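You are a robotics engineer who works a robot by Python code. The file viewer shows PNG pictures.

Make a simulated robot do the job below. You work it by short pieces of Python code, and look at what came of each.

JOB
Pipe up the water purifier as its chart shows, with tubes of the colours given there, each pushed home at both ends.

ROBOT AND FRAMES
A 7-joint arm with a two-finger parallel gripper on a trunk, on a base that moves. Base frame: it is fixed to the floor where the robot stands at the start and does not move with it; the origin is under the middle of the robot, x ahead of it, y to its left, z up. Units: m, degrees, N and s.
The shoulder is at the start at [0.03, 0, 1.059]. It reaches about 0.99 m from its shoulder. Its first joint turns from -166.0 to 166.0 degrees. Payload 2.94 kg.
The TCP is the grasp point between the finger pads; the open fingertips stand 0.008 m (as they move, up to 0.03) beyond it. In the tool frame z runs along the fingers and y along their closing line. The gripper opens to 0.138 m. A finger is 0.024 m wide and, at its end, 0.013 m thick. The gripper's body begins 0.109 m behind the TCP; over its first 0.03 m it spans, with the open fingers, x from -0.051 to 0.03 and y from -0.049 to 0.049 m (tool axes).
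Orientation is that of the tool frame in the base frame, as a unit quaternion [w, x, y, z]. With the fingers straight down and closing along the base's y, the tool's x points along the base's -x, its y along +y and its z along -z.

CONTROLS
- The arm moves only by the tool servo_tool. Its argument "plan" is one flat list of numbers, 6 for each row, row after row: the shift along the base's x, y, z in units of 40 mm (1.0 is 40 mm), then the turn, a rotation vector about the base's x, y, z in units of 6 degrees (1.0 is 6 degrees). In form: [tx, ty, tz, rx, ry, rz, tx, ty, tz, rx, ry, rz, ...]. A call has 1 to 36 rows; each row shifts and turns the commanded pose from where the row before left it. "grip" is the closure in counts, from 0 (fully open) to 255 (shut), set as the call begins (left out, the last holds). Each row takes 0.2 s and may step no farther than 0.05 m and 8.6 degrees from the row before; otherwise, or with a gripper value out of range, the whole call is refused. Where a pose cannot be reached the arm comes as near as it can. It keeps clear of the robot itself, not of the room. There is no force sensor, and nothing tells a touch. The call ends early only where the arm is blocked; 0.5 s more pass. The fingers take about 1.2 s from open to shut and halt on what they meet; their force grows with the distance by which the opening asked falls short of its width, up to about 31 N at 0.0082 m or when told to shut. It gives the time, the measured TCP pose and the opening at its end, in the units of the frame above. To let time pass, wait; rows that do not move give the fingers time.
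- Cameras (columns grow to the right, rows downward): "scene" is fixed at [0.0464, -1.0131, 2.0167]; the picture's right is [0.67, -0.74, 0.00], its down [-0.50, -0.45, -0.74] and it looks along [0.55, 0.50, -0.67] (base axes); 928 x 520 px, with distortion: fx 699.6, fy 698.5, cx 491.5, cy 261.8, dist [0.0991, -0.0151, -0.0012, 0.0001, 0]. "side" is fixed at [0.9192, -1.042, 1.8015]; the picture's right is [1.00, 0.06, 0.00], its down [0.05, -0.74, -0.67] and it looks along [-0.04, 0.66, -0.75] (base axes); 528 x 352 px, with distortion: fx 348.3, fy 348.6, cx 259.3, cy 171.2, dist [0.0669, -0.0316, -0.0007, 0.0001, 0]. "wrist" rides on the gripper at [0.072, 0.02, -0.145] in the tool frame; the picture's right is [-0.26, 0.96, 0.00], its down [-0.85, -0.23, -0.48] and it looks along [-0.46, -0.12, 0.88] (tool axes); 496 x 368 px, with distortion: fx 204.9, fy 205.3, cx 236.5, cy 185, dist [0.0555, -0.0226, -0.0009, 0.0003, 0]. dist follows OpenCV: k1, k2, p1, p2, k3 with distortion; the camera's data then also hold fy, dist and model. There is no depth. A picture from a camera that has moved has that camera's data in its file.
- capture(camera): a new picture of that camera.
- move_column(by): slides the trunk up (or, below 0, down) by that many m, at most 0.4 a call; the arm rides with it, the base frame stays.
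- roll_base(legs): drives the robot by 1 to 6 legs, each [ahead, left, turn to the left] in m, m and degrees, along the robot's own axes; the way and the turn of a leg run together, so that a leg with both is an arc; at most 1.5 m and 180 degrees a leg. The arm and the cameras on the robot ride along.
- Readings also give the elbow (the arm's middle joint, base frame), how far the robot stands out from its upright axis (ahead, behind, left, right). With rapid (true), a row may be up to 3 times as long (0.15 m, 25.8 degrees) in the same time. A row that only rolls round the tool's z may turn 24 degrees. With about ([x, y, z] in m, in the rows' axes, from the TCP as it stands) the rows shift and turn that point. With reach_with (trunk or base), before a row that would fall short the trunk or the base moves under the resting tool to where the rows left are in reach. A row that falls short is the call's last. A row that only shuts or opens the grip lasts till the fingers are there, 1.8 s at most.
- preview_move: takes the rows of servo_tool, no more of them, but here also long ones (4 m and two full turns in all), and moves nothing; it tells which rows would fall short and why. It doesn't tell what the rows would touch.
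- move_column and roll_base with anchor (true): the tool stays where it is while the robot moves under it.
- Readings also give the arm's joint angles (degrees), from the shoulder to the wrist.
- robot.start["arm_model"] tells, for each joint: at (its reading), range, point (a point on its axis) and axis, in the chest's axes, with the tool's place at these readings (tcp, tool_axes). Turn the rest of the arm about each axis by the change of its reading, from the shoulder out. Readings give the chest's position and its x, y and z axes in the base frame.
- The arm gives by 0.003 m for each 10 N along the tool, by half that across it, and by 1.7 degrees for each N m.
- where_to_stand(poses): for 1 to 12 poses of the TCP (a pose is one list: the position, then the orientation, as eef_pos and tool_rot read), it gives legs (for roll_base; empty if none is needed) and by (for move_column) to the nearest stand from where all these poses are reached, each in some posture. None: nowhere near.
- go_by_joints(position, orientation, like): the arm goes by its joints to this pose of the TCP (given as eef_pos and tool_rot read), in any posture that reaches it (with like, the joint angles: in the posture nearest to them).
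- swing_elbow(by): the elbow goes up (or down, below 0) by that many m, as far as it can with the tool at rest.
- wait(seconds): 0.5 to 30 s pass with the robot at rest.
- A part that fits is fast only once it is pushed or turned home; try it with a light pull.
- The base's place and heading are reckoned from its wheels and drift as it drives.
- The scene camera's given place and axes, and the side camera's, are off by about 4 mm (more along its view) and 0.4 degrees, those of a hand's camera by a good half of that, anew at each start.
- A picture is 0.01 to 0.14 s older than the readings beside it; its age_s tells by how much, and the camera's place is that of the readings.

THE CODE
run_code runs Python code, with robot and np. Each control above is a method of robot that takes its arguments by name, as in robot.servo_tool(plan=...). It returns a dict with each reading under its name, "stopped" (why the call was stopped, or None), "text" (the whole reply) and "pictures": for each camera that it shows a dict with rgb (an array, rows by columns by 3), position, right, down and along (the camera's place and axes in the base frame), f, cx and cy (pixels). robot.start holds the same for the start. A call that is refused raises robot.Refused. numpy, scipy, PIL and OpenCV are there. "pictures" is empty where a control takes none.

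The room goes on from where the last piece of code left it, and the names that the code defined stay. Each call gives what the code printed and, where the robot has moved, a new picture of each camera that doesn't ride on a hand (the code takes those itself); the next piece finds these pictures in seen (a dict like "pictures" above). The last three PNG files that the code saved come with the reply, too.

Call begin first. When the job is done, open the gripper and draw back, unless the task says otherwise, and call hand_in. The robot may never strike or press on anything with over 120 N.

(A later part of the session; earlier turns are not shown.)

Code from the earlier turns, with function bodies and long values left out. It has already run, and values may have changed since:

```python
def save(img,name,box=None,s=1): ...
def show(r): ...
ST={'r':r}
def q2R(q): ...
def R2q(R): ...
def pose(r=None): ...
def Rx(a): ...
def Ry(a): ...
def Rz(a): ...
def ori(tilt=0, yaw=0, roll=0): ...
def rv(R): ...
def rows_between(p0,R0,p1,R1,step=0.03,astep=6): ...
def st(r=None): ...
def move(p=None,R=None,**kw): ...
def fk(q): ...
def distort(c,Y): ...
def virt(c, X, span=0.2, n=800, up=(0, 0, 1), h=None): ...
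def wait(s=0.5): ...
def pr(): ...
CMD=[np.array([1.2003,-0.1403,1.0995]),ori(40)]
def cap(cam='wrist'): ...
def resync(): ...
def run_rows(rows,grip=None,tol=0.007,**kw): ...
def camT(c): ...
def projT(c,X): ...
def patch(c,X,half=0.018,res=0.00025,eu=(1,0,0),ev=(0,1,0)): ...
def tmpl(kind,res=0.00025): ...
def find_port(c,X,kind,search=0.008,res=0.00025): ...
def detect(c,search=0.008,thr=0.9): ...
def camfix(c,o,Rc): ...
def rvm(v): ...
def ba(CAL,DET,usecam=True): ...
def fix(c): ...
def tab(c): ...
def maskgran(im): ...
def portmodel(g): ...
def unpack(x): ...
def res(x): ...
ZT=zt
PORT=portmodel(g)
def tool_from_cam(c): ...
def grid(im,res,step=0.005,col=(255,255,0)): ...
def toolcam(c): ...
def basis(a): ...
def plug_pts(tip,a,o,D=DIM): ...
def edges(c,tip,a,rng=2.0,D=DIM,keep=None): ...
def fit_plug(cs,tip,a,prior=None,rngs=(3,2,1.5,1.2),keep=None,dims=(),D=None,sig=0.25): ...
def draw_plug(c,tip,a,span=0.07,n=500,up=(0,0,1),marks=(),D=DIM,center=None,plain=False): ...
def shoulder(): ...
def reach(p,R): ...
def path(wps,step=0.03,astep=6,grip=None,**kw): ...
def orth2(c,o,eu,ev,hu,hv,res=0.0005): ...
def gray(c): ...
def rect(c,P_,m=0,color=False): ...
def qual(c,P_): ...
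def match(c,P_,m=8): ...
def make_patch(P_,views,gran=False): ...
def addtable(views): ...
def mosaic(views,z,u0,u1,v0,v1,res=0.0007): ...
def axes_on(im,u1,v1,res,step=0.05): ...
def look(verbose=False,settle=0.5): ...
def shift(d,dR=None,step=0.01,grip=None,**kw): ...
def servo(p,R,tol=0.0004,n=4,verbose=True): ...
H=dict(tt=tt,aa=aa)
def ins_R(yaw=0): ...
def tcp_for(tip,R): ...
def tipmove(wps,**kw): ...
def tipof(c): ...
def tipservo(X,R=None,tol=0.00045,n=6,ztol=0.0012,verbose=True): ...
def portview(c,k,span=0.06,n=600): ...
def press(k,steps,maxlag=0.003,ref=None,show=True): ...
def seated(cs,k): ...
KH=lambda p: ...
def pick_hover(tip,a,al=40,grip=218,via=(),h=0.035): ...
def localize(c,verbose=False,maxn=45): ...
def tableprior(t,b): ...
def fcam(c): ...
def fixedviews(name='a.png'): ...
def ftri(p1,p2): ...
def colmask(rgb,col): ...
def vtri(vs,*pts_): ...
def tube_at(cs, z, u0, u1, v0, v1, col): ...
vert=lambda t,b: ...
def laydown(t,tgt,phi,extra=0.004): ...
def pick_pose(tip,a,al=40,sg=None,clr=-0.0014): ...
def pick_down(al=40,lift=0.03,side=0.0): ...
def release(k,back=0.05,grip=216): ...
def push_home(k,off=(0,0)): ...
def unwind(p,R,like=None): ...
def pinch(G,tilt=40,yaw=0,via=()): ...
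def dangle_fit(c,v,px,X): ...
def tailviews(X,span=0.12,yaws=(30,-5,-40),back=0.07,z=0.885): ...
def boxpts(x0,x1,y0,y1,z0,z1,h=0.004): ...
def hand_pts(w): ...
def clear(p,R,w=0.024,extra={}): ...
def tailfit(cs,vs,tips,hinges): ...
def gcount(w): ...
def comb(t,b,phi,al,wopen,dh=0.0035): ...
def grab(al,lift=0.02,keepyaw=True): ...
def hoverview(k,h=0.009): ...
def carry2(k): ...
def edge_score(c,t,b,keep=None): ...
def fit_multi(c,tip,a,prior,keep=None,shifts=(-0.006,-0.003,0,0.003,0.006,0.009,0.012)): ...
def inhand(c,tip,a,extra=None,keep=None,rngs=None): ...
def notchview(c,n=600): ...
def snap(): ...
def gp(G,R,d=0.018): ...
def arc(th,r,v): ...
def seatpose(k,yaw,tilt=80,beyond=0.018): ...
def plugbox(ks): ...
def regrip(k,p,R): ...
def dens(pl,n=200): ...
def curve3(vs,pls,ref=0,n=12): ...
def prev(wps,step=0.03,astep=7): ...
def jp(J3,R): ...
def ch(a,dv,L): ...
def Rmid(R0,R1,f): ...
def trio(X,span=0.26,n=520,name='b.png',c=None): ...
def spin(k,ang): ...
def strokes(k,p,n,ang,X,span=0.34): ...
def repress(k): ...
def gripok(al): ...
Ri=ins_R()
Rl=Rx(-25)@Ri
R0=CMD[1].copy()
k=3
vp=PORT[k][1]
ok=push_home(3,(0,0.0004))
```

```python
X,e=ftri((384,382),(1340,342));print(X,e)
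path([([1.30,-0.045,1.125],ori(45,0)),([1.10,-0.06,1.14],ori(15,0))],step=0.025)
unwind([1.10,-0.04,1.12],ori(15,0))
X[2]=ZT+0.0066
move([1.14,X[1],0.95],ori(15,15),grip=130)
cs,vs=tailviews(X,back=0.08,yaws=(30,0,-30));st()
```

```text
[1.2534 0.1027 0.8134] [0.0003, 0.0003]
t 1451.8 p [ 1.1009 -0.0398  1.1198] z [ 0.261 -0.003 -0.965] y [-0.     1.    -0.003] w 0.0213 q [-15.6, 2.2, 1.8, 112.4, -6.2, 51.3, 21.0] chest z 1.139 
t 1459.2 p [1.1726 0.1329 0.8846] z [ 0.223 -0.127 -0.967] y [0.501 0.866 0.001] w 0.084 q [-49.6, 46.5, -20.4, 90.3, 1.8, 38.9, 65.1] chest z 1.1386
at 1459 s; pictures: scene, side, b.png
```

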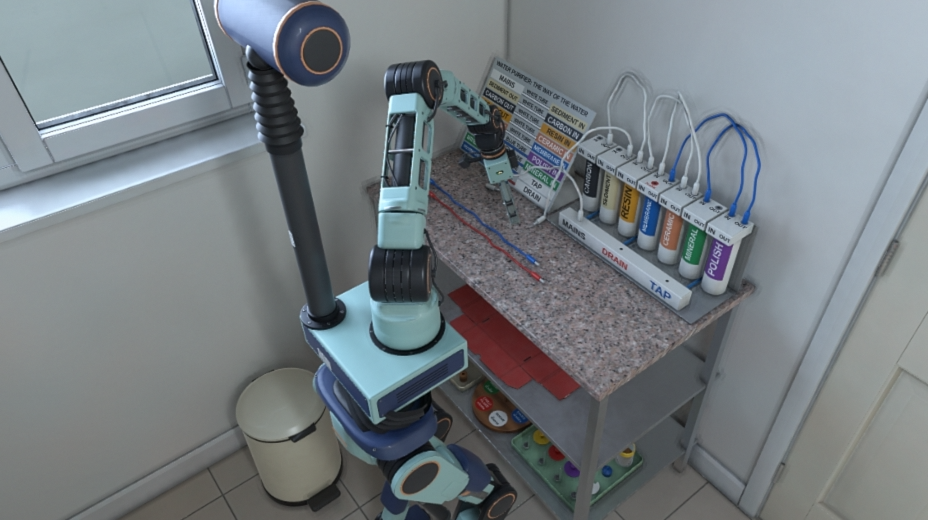

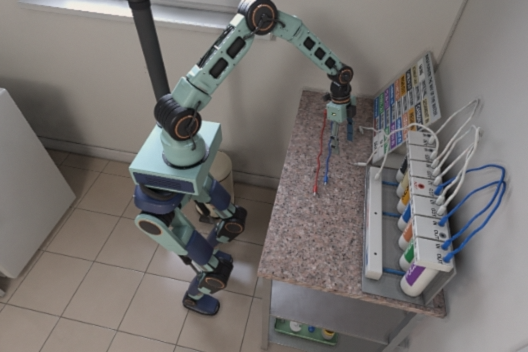

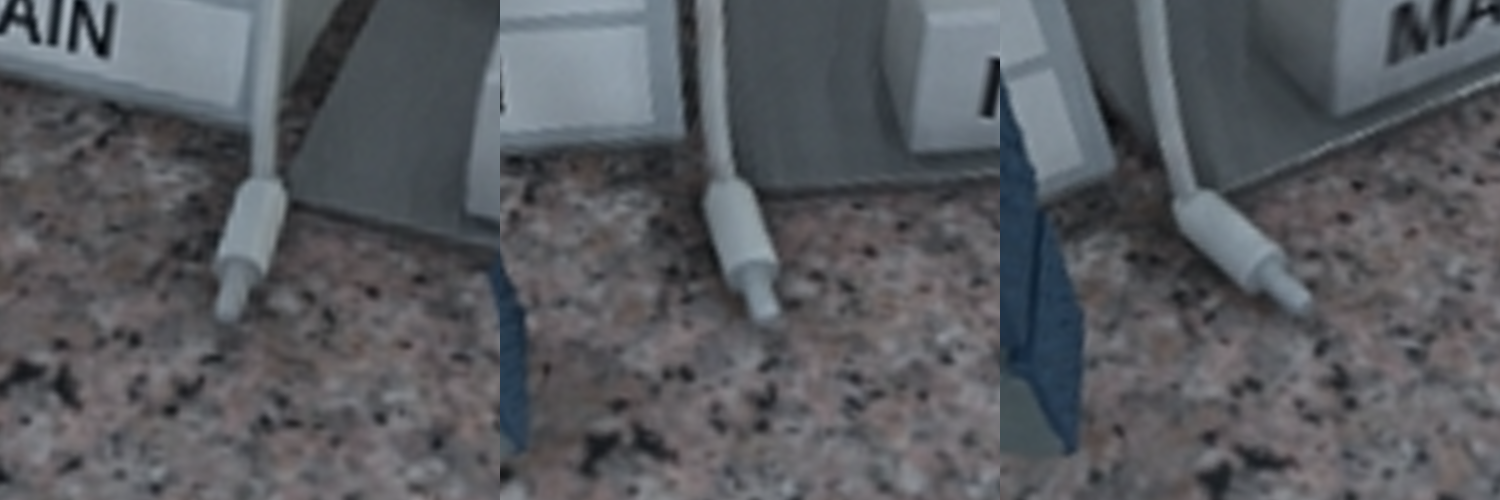

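```python
t,b=tailfit(cs,vs,[(226,315),(768,319),(1304,306)],[(263,187),(724,187),(1189,203)])
for al in (10,7,5):
    pp,Rp=pick_pose(t,[b[0],b[1],0],al);print(al,clear(pp,Rp,0.028),reach(pp,Rp))
```

```text
0.0003 0.0002 [1.2332 0.1011 0.8081] [-0.9909 -0.1332  0.0205] rms 0.68 [0.16 0.1  0.23] h 6.3 hinge [1.2792 0.1073 0.8072] phi 188
10 {'finger': '-2 plate, table -0', 'body': '10 heads, table 131', 'cam': '96 heads, table 167'} 0.6993688135018582
7 {'finger': '-2 plate, table -0', 'body': '21 heads, table 133', 'cam': '107 heads, table 166'} 0.6844018449457019
5 {'finger': '-2 plate, table -0', 'body': '28 heads, table 134', 'cam': '114 heads, table 165'} 0.6743894846995155
at 1459 s; pictures: c.png
```

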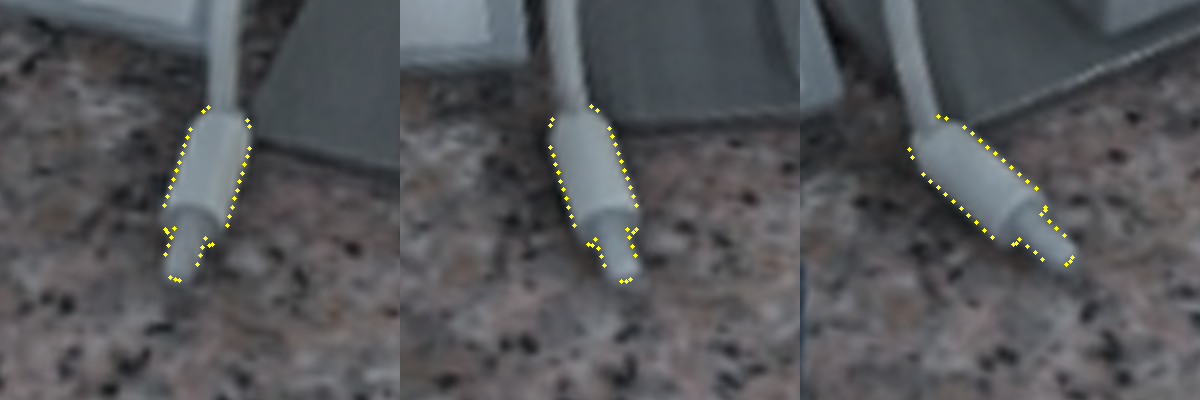

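```python
a_=np.array([np.cos(np.radians(183)),np.sin(np.radians(183)),0]);tp=t-0.02*b+0.02*a_
pp,Rp=pick_pose([tp[0],tp[1],ZT+0.0066],a_,5);pp=pp+[-0.011,0,0.002];print(clear(pp,Rp,0.026))
path([(pp+[-0.04,0,0.05],Rp),(pp+[0,0,0.025],Rp)],grip=gcount(0.026),step=0.02)
c=look();shift(pp+[0,0,0.008]-c['p']);c=look();shift(pp-c['p']);c=look();print(((c['p']-pp)*1000).round(1));ims=[draw_plug(c,t,b,0.1,500,up=-a_)]
run_rows([[0]*6]*3,grip=248);print(ST['r']['gripper_width'])
shift([-0.027,-0.006,0],step=0.007);run_rows([[0]*6]*2,grip=gcount(0.024));wait(1);c=look()
t2,b2,info=fit_multi(c,tp+[-0.027,-0.006,0],a_,tableprior,None);print(t2,b2,info['rms'])
ims.append(draw_plug(c,t2,b2,0.1,500,up=-a_));save(np.hstack(ims),'b.png');st()
```

```text
{'finger': '6 plate, table 2', 'body': '40 heads, table 136', 'cam': '125 heads, table 167'}
[ 0.5  1.1 -0.6]
0.0125
  scores [(49.7, 1.6), (49.4, 1.6), (33.8, -1.1), (29.6, -2.1), (28.8, 5.1)]
[1.2043 0.0985 0.8086] [-0.9988 -0.0485  0.0046] 0.6465558610805051
t 1468.8 p [1.2256 0.0983 0.8321] z [-0.09  -0.001 -0.996] y [-0.048  0.999  0.003] w 0.0238 q [-23.8, 61.5, -1.2, 64.4, 3.5, 59.0, 18.8] chest z 1.1386
at 1469 s; pictures: scene, side, b.png
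```

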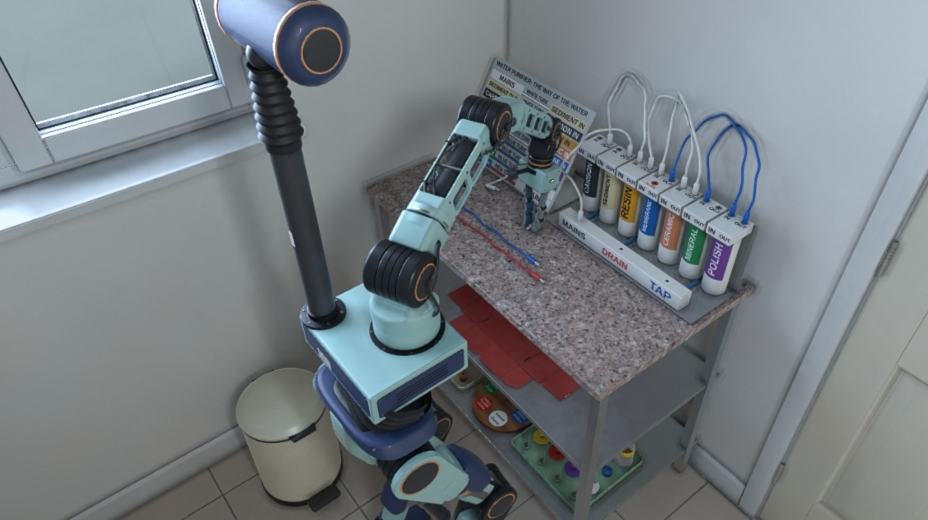

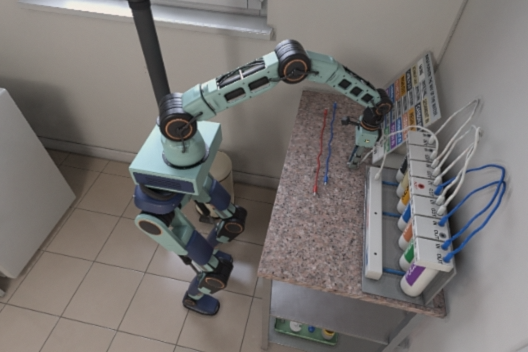

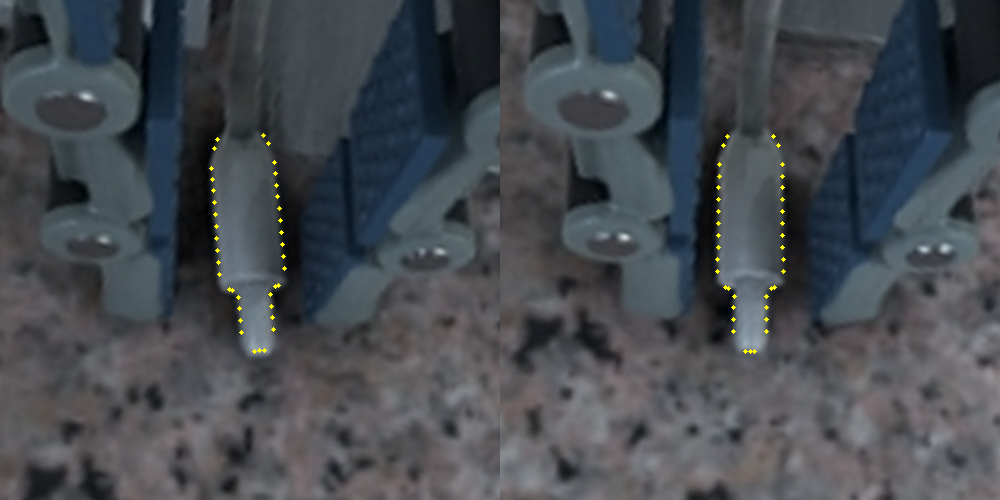

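```python
pp,Rp=pick_pose([t2[0],t2[1],ZT+0.0066],[b2[0],b2[1],0],10);print(clear(pp,Rp,0.022),reach(pp,Rp))
shift([0,0,0.003]);move(pp+[0,0,0.004]+(CMD[0]-c['p'])*[1,1,0],Rp,step=0.005,astep=2,grip=gcount(0.02));c=look()
t2,b2,info=fit_multi(c,t2,b2,tableprior,None);print(t2,b2,info['rms']);ST['plug']=(t2,b2)
grab(10);assert gripok(10)
k=0;Ri=ins_R();v0=(CMD[0]+CMD[1]@H['tt'])[1];v1=PORT[k][1]
tipmove([([1.18,v0,0.92],ori(15,0)),([1.26,(v0+v1)/2,1.04],ori(55,0)),([1.34,v1,1.05],Ri),(PORT[k]+[0,0,0.018],Ri)],step=0.02,astep=5)
hoverview(k)
```

```text
{'finger': '23 plate, table 0', 'body': '40 heads, table 131', 'cam': '123 heads, table 167'} 0.6697185374050487
  scores [(48.2, -0.1), (47.6, -0.2), (47.3, -0.2), (30.7, -1.2), (27.6, 3.6)]
[1.2044 0.0985 0.8086] [-0.9986 -0.0526  0.0042] 0.735140522429351
{'finger': '23 plate, table 0', 'body': '40 heads, table 131', 'cam': '123 heads, table 167'}
down [0.31 0.33 0.8 ]
down [0.35 0.31 0.06]
  scores [(34.0, 0.5), (33.7, 0.5), (32.9, 0.5), (17.3, 5.0), (15.6, 6.9)]
w 0.0125 tt [0.0296 0.0007 0.0276] alpha 9.7 [0.9858 0.0041 0.1684] rms 0.74 [27] tip beyond fingers 17.4
 tip e [ -0.28  -0.15 -10.18] [ 0.09 -0.07  0.  ] n 3 [0.25 0.14 0.11]
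 tip e [-0.87  1.08  0.04] [-0.05 -0.15 -0.  ] n 3 [0.27 0.16 0.11]
 tip e [0.33 0.14 0.13] [-0.02 -0.12 -0.  ] n 3 [0.26 0.15 0.11]
t 1484.8 p [1.4055 0.076  1.0579] z [ 0.986 -0.001 -0.169] y [ 0.001  1.    -0.004] w 0.0125 q [-71.1, 79.6, -75.2, 96.3, 3.4, -22.3, 72.4] chest z 1.1372
at 1485 s; pictures: scene, side, b.png, a.png, c.png
```

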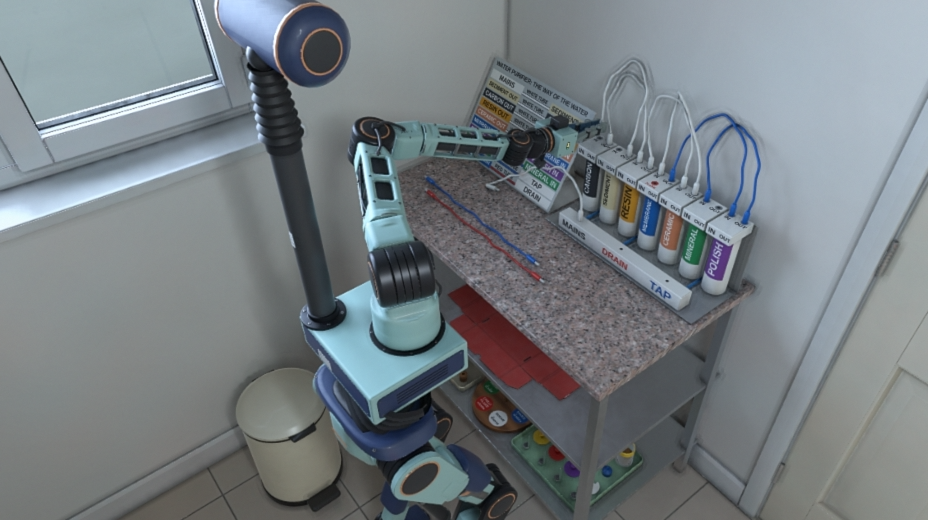

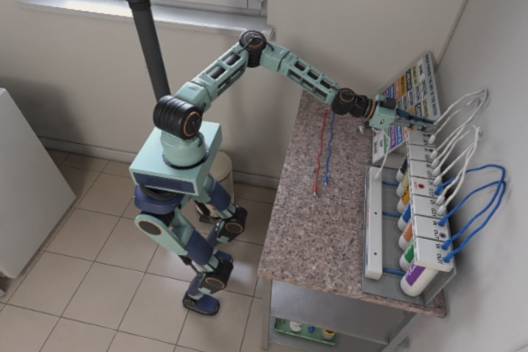

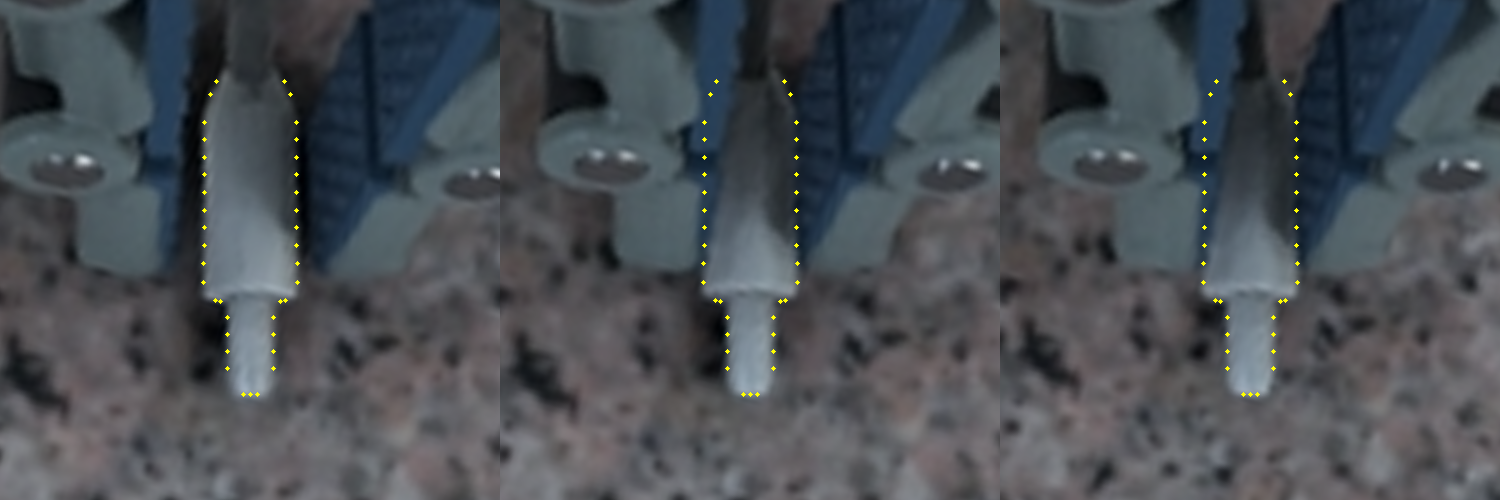

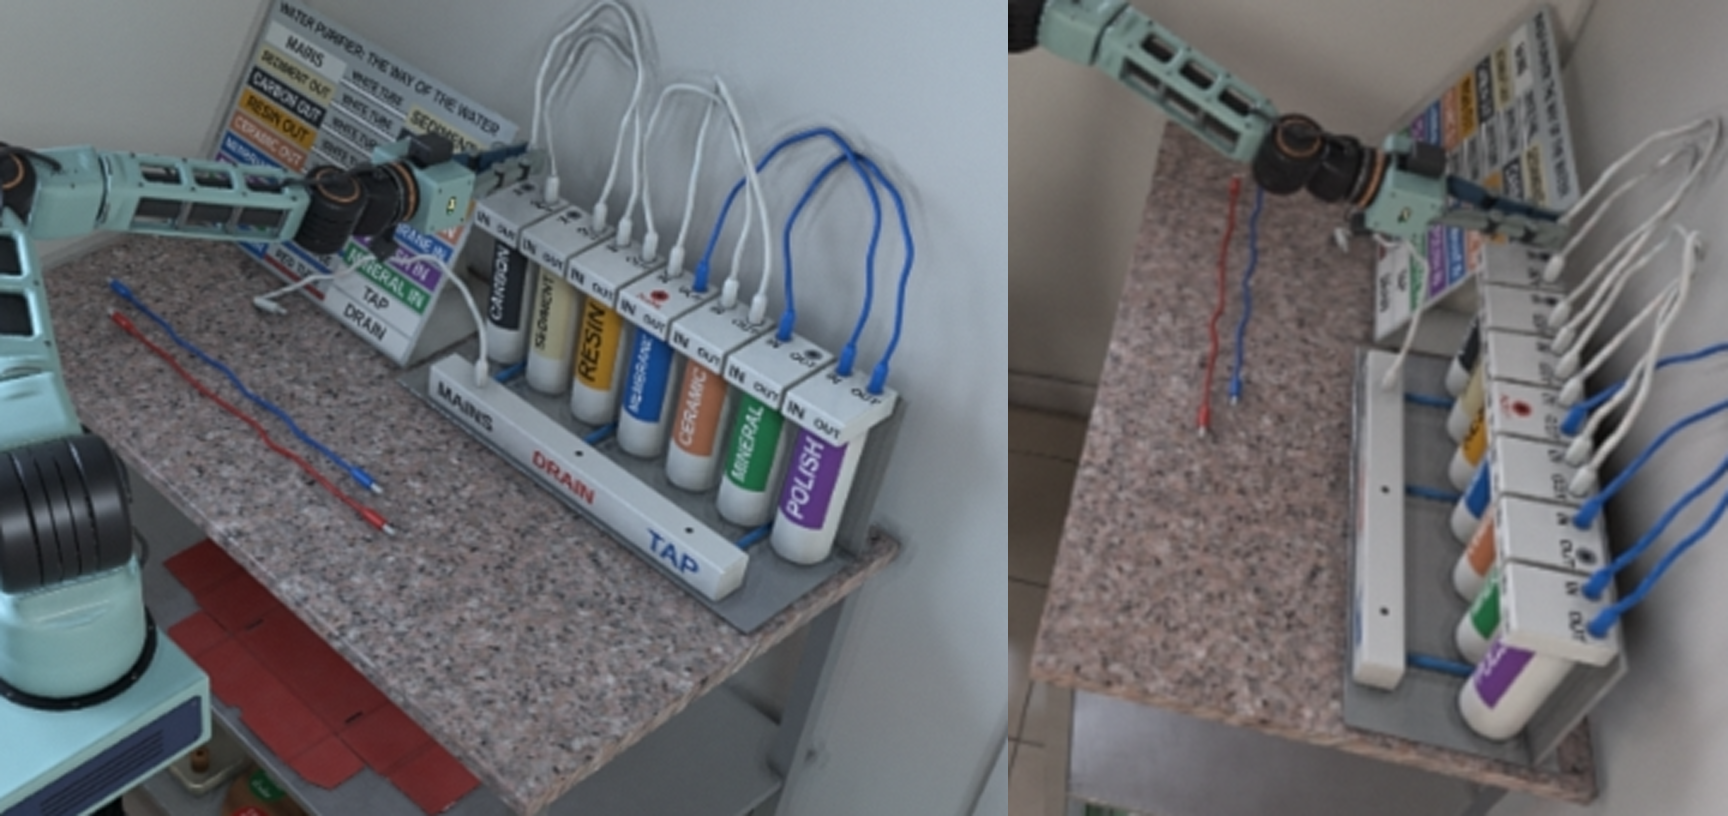

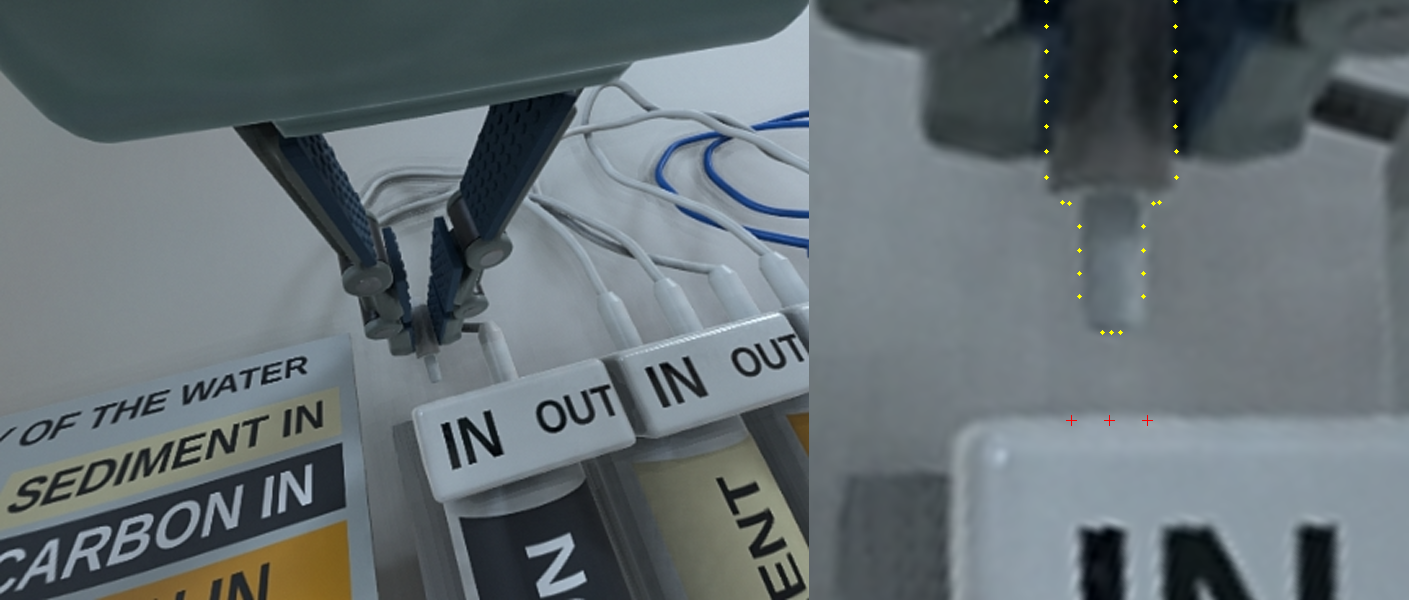

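```python
ok=push_home(0,(-0.0005,0.0));print(ok)
if ok:
    run_rows([[0]*6]*2,grip=216);shift([-0.025,0,0.003],step=0.008);trio([1.40,0.05,1.09])
st()
```

```text
start [-0.29  0.06  3.  ] n 3 [0.28 0.17 0.12]
 depth/lag: -0.1/-0.9(-0.7,0.4;3) 1.5/-0.5(-0.9,0.5;4) 2.8/0.2(-0.7,0.1;4) 3.6/1.4(-0.7,0.2;4) 4.5/2.5(-0.7,0.1;4) 7.4/1.6(-0.7,0.1;4) 8.1/2.9(-0.9,0.3;4) 8.7/4.3(-0.8,0.2;4) 9.5/5.5(-0.8,0.2;4) 9.8/7.2(-0.7,0.2;4) 13.4/5.6(-0.7,0.1;4) 14.0/7.0(-0.4,-0.1;4) 14.1/8.9(-0.7,0.2;4) 14.0/0.1(-0.7,0.1;4) 14.0/-1.7(-0.6,-0.0;4) 14.0/5.0(-0.8,0.2;4) 14.2/8.9(-0.8,0.2;4) 14.1/0.9(-0.9,0.2;4)
home 14.11, under the pull 13.98, at last 14.08, w 0.0125
True
t 1507.6 p [1.3787 0.0757 1.0385] z [ 0.986 -0.001 -0.165] y [ 0.001  1.    -0.004] w 0.0212 q [-75.0, 83.2, -75.3, 101.3, 7.3, -24.5, 73.1] chest z 1.1413
at 1508 s; pictures: scene, side, c.png, b.png
```

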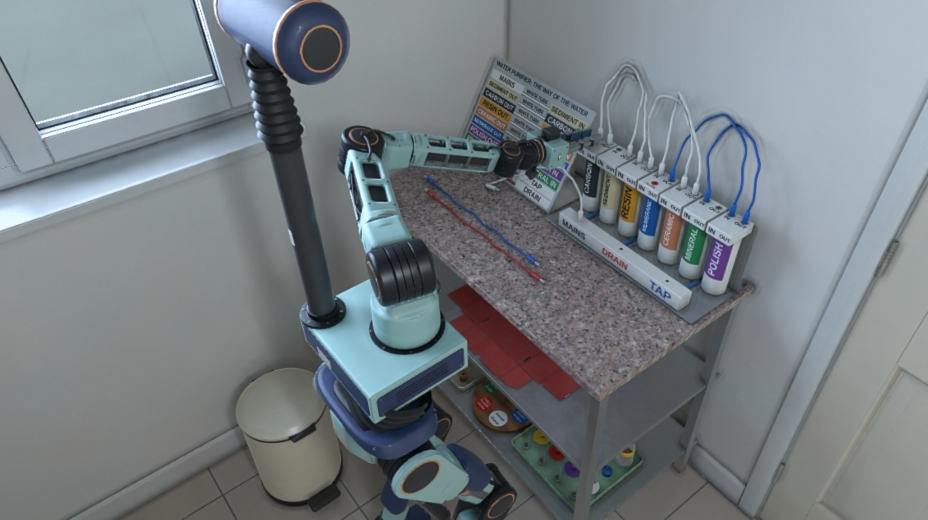

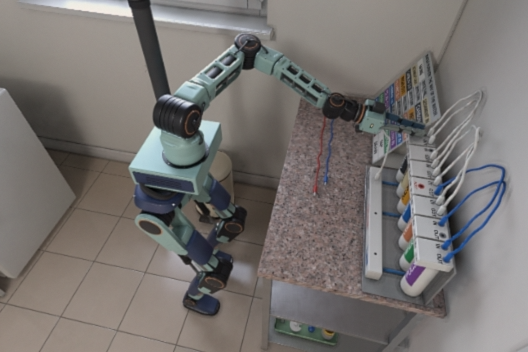

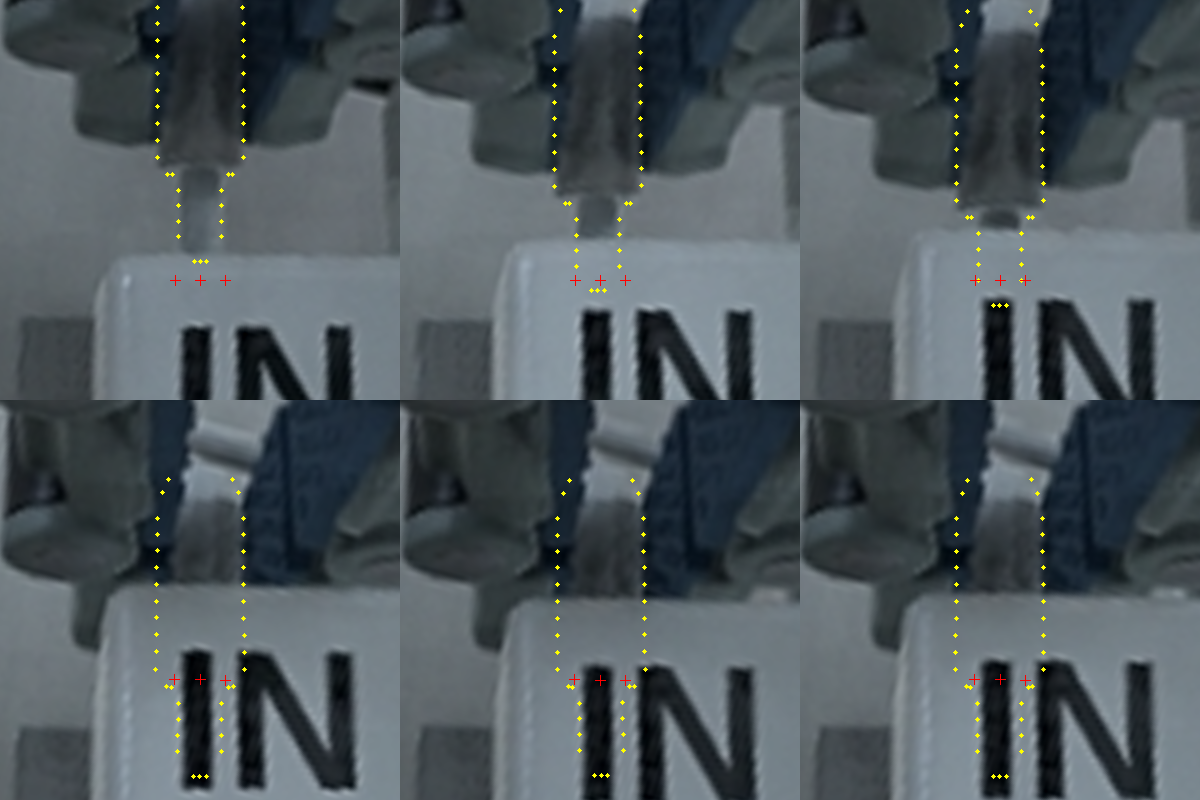

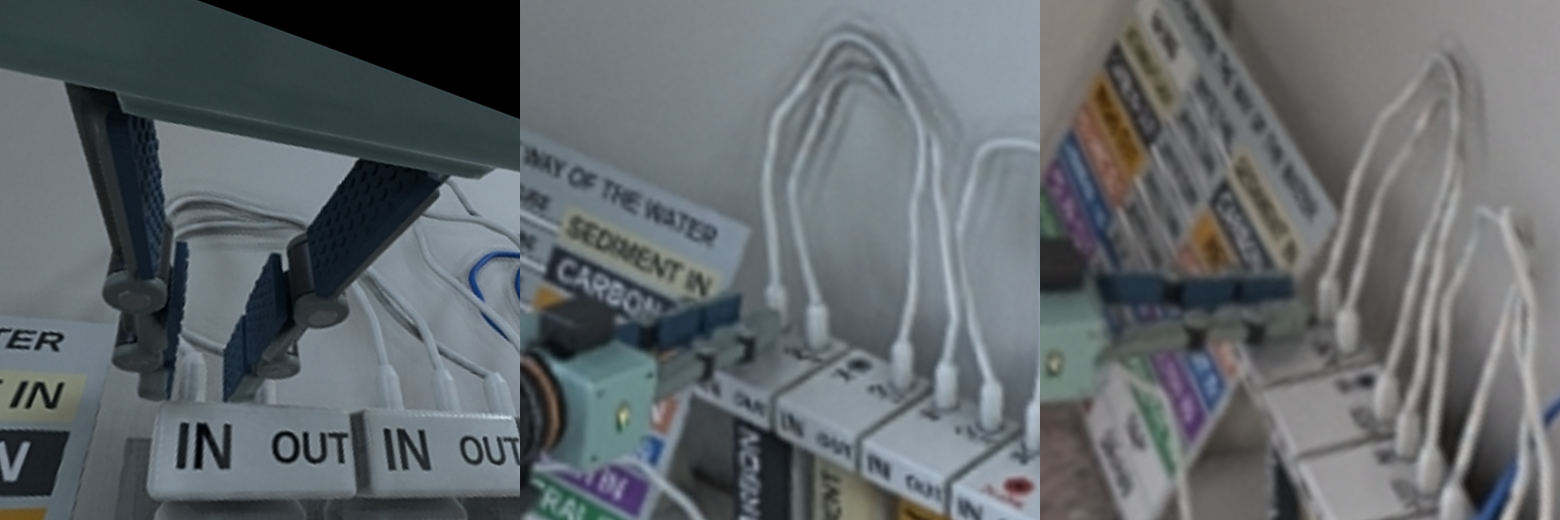

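```python
shift([-0.02,0,0.028],step=0.01)
def rowview(v,span=0.15):
    move([1.362,v,1.068],ori(80,0),step=0.02);c=look();return virt(c,[1.428,v+0.01,1.033],span,1200,h=380)['rgb']
ims=[rowview(v) for v in (0.05,-0.055,-0.16,-0.255,-0.345)]
save(np.vstack(ims[:3]),'b.png');save(np.vstack(ims[3:]),'c.png');st()
```

```text
t 1518.2 p [ 1.3603 -0.3472  1.0687] z [ 0.985 -0.001 -0.175] y [0.001 1.    0.001] w 0.0212 q [-26.8, 76.8, -76.6, 109.0, -15.1, -76.7, 75.1] chest z 1.1389
at 1518 s; pictures: scene, side, b.png, c.png
```

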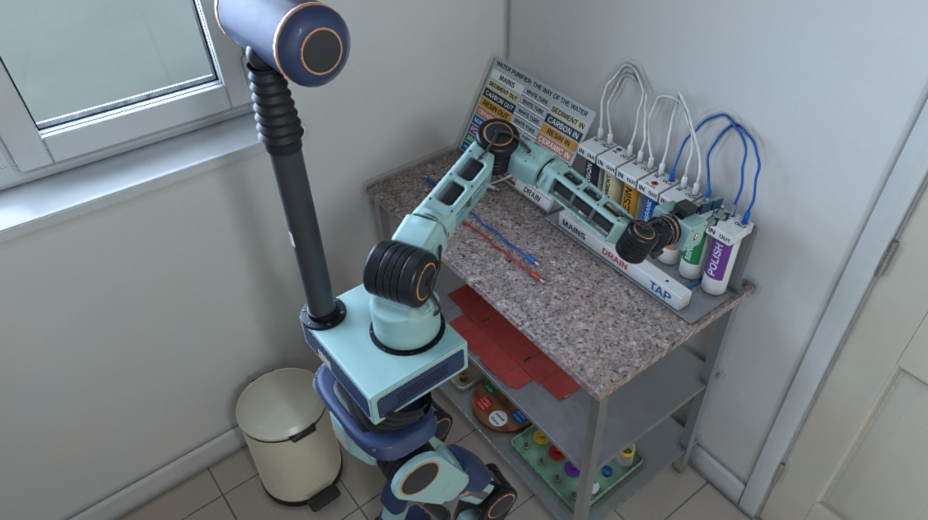

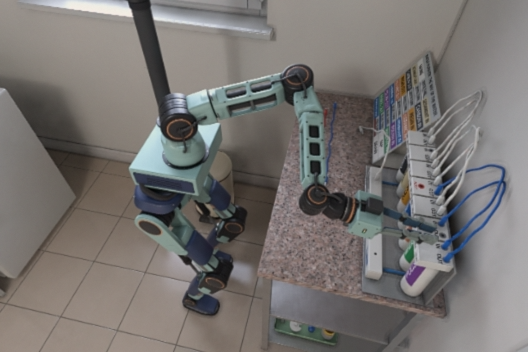

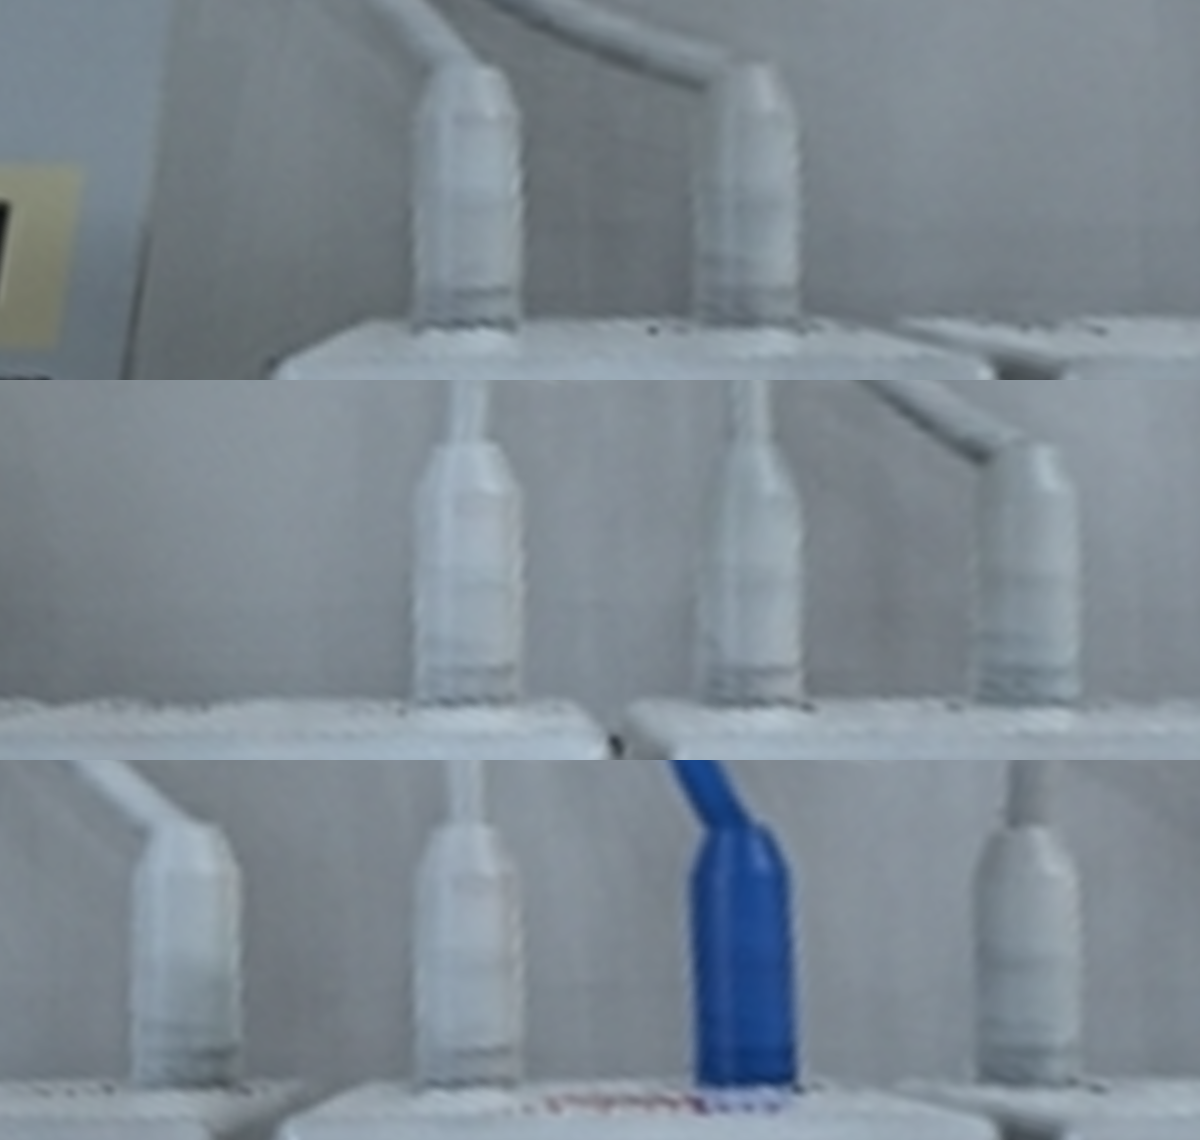

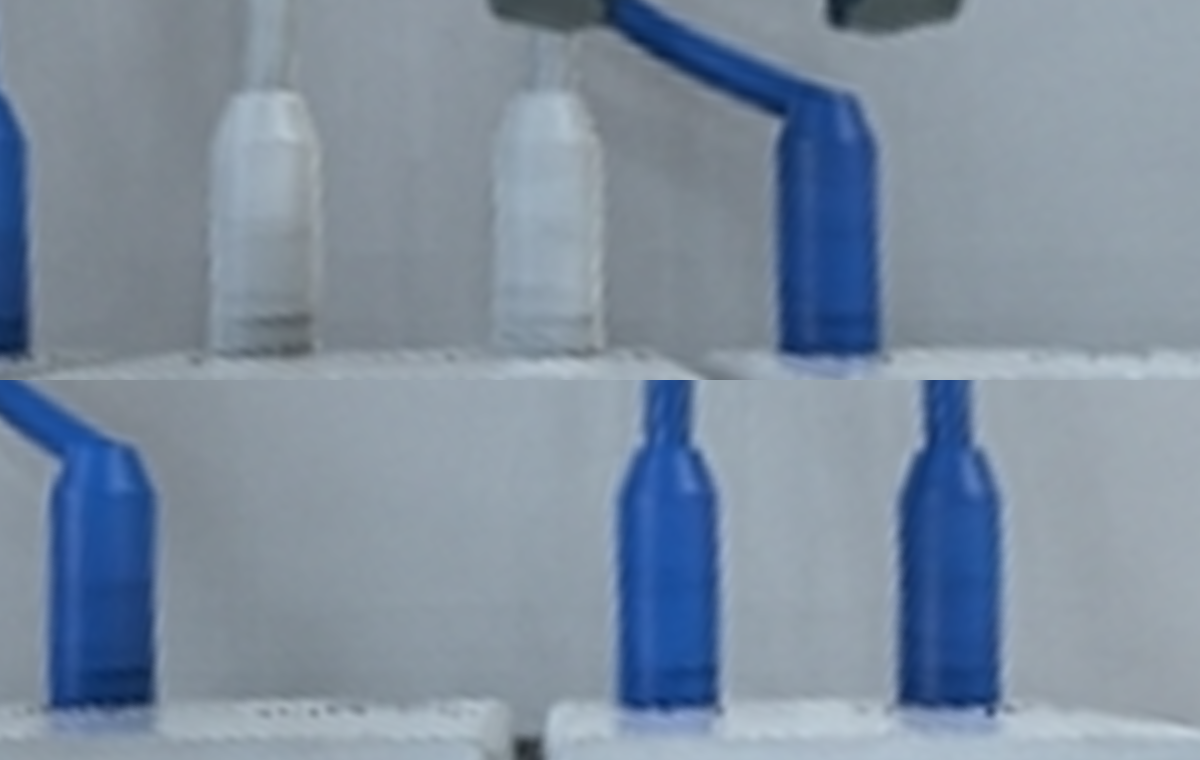

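```python
path([([1.30,-0.30,1.09],ori(66,0)),([1.20,-0.22,1.12],ori(40,0)),([1.12,-0.1,1.13],ori(15,0))],step=0.025,astep=6)
unwind([1.10,0.05,1.10],ori(15,0))
fixedviews();X,e=ftri((268,307),(1342,240));print(X,e);X[2]=ZT+0.0066
move([1.14,X[1]-0.03,0.96],ori(15,15),grip=100)
cs,vs=tailviews(X,span=0.2,back=0.085,yaws=(40,10,-20),z=0.90);st()
```

```text
t 1526.9 p [1.1    0.0502 1.099 ] z [ 0.257  0.001 -0.966] y [-0.003  1.     0.001] w 0.0212 q [-55.3, 9.9, -29.2, 108.1, -2.7, 50.0, 28.8] chest z 1.1401 
[1.2505 0.3149 0.8018] [0.0016, 0.0016]
t 1535.2 p [1.1646 0.3347 0.9012] z [ 0.243 -0.087 -0.966] y [0.342 0.94  0.002] w 0.0834 q [-60.1, 65.1, -25.8, 50.6, 10.5, 61.7, 65.6] chest z 1.1401
at 1535 s; pictures: scene, side, a.png, b.png
```

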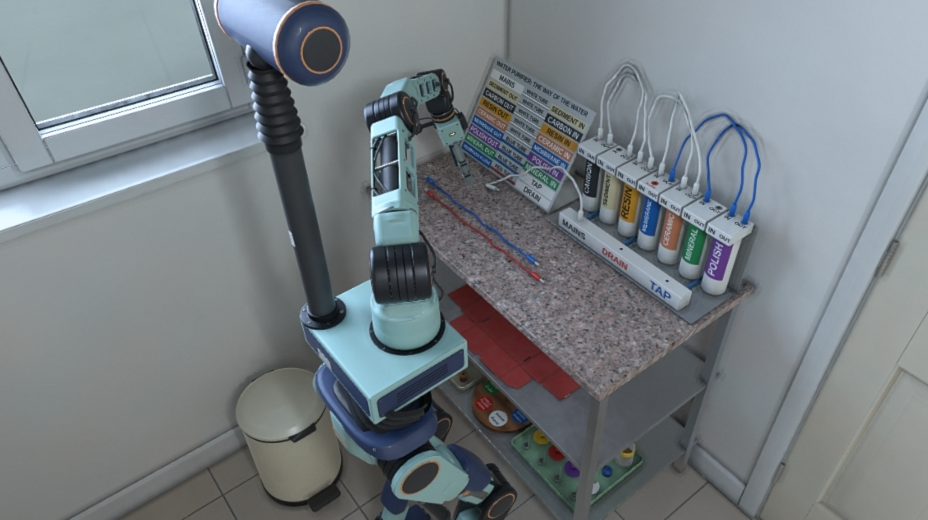

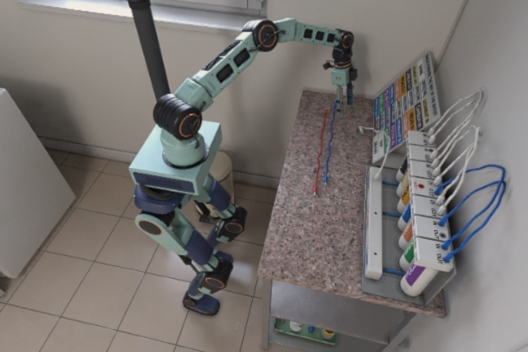

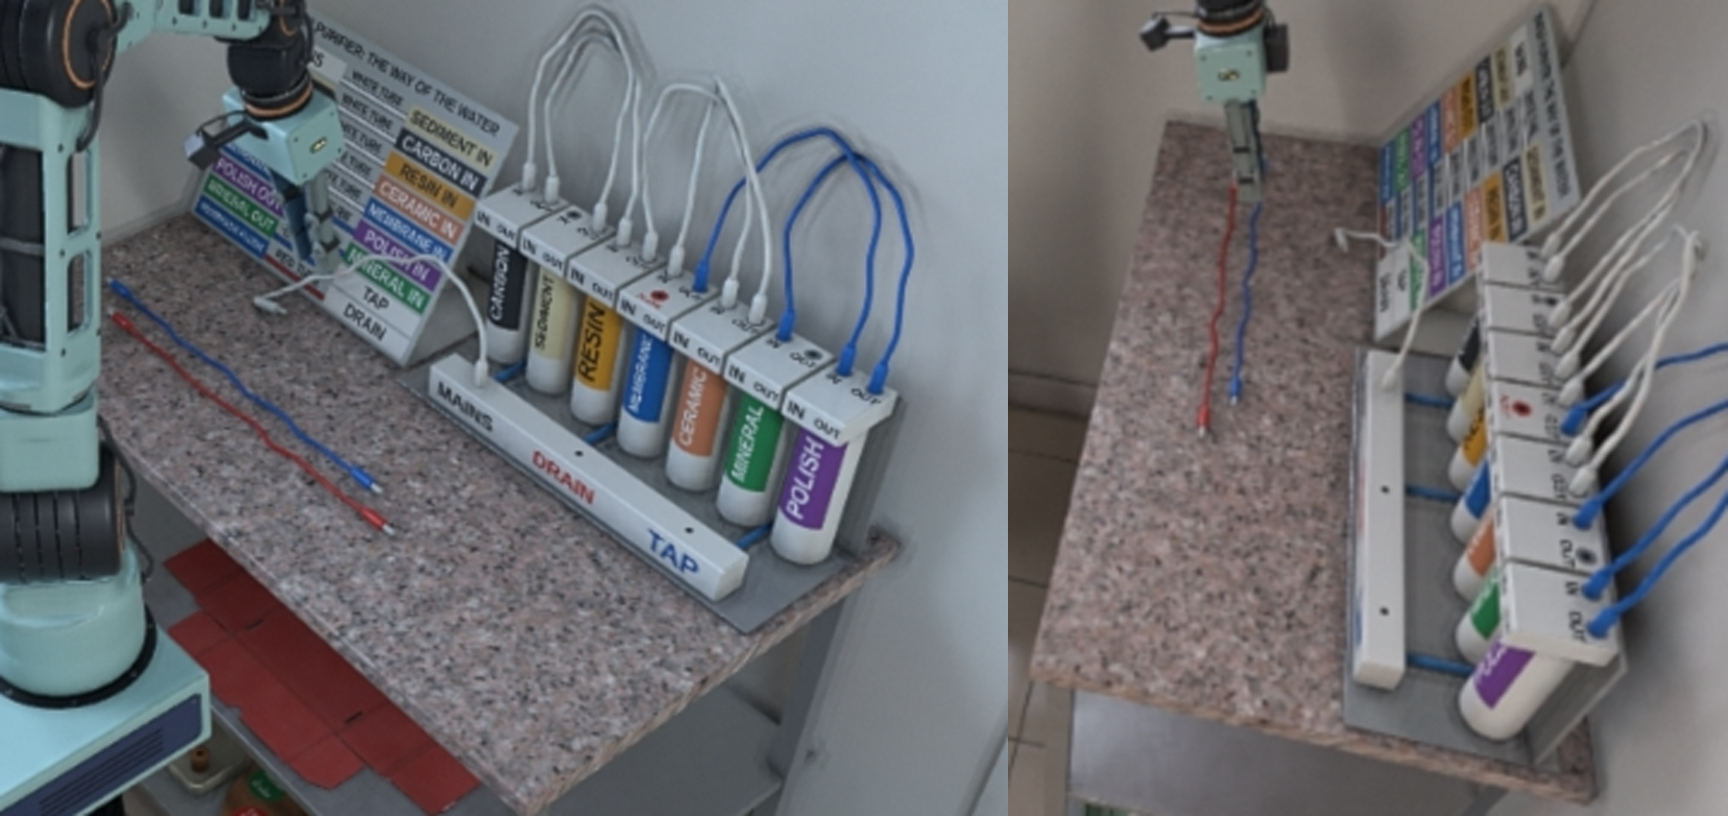

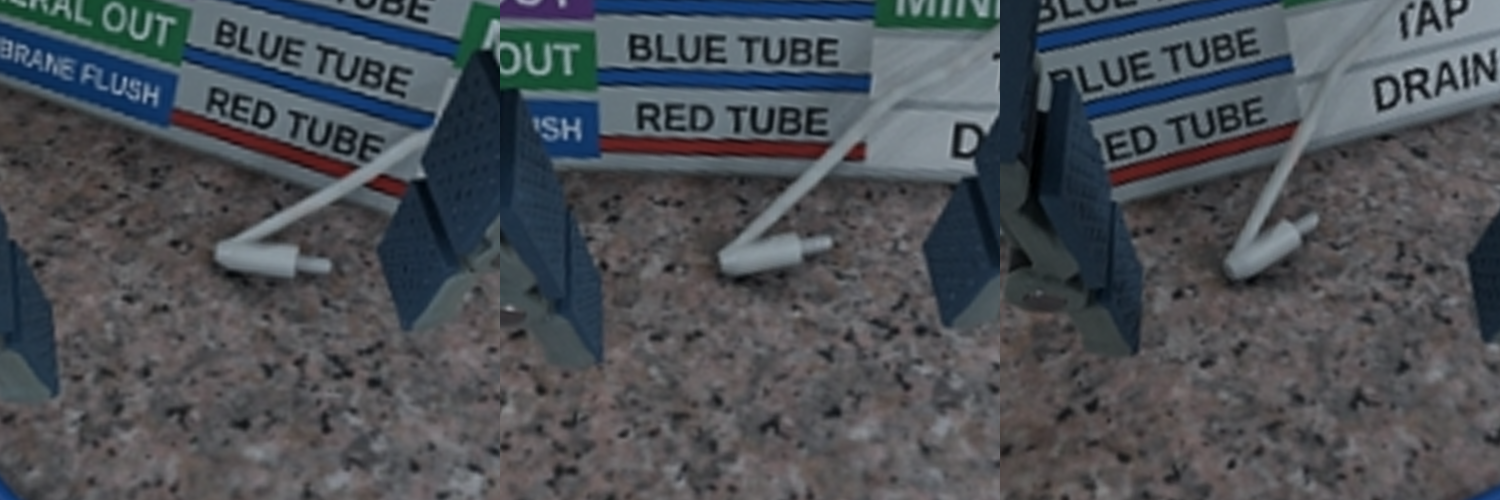

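```python
print(H)
try:
    r=tailfit(cs,vs,[(330,266),(830,243),(1318,217)],[(218,254),(722,262),(1229,270)])
    print(r)
except Exception as e:
    import traceback; traceback.print_exc()
```

```text
{'tt': array([0.0296, 0.0007, 0.0276]), 'aa': array([0.9858, 0.0041, 0.1684])}
0.0007 0.0006 [1.2571 0.2829 0.808 ] [ 0.2831 -0.9591 -0.004 ] rms 0.82 [0.34 0.1  0.41] h 6.2 hinge [1.244  0.3275 0.8082] phi 286
(array([1.2571, 0.2829, 0.808 ]), array([ 0.2831, -0.9591, -0.004 ]))
at 1535 s; pictures: c.png
```

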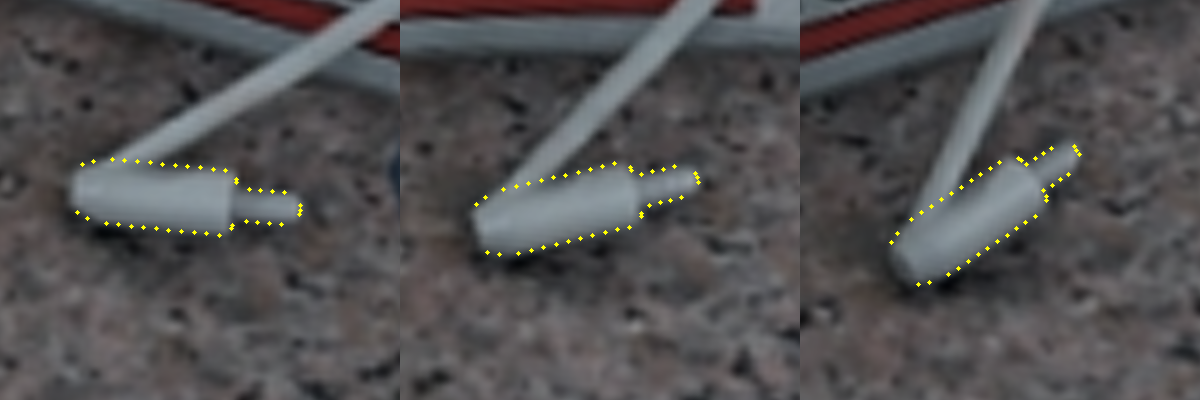

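```python
fixedviews()
```

```text
at 1535 s; pictures: a.png
```

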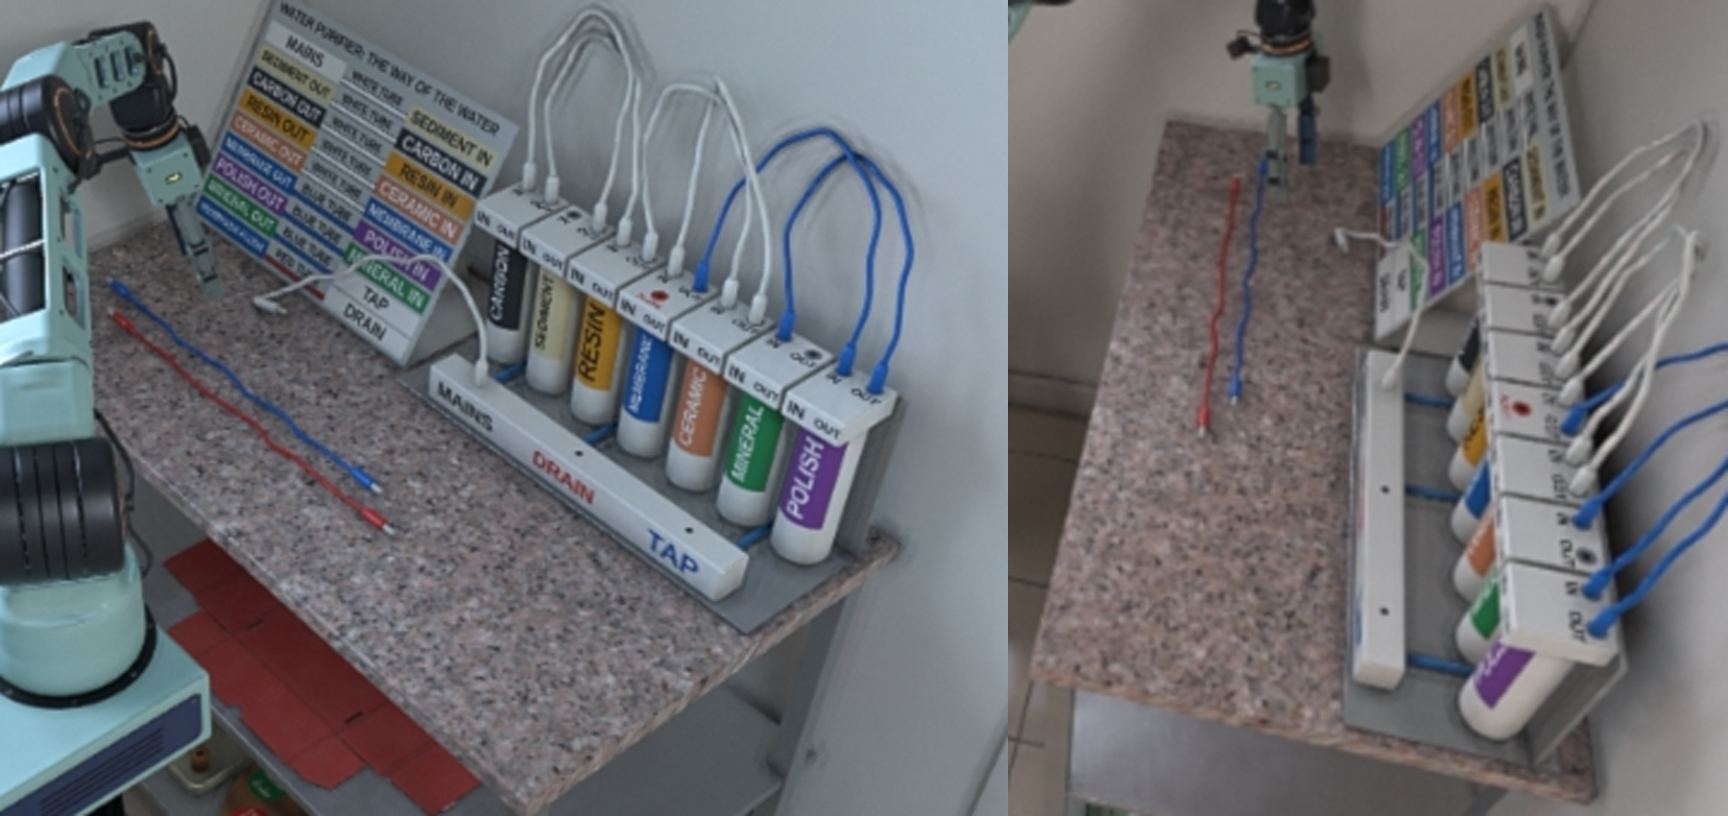

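View /tmp/b.png

```text
The path /tmp/b.png does not exist. Please provide a valid path.
```

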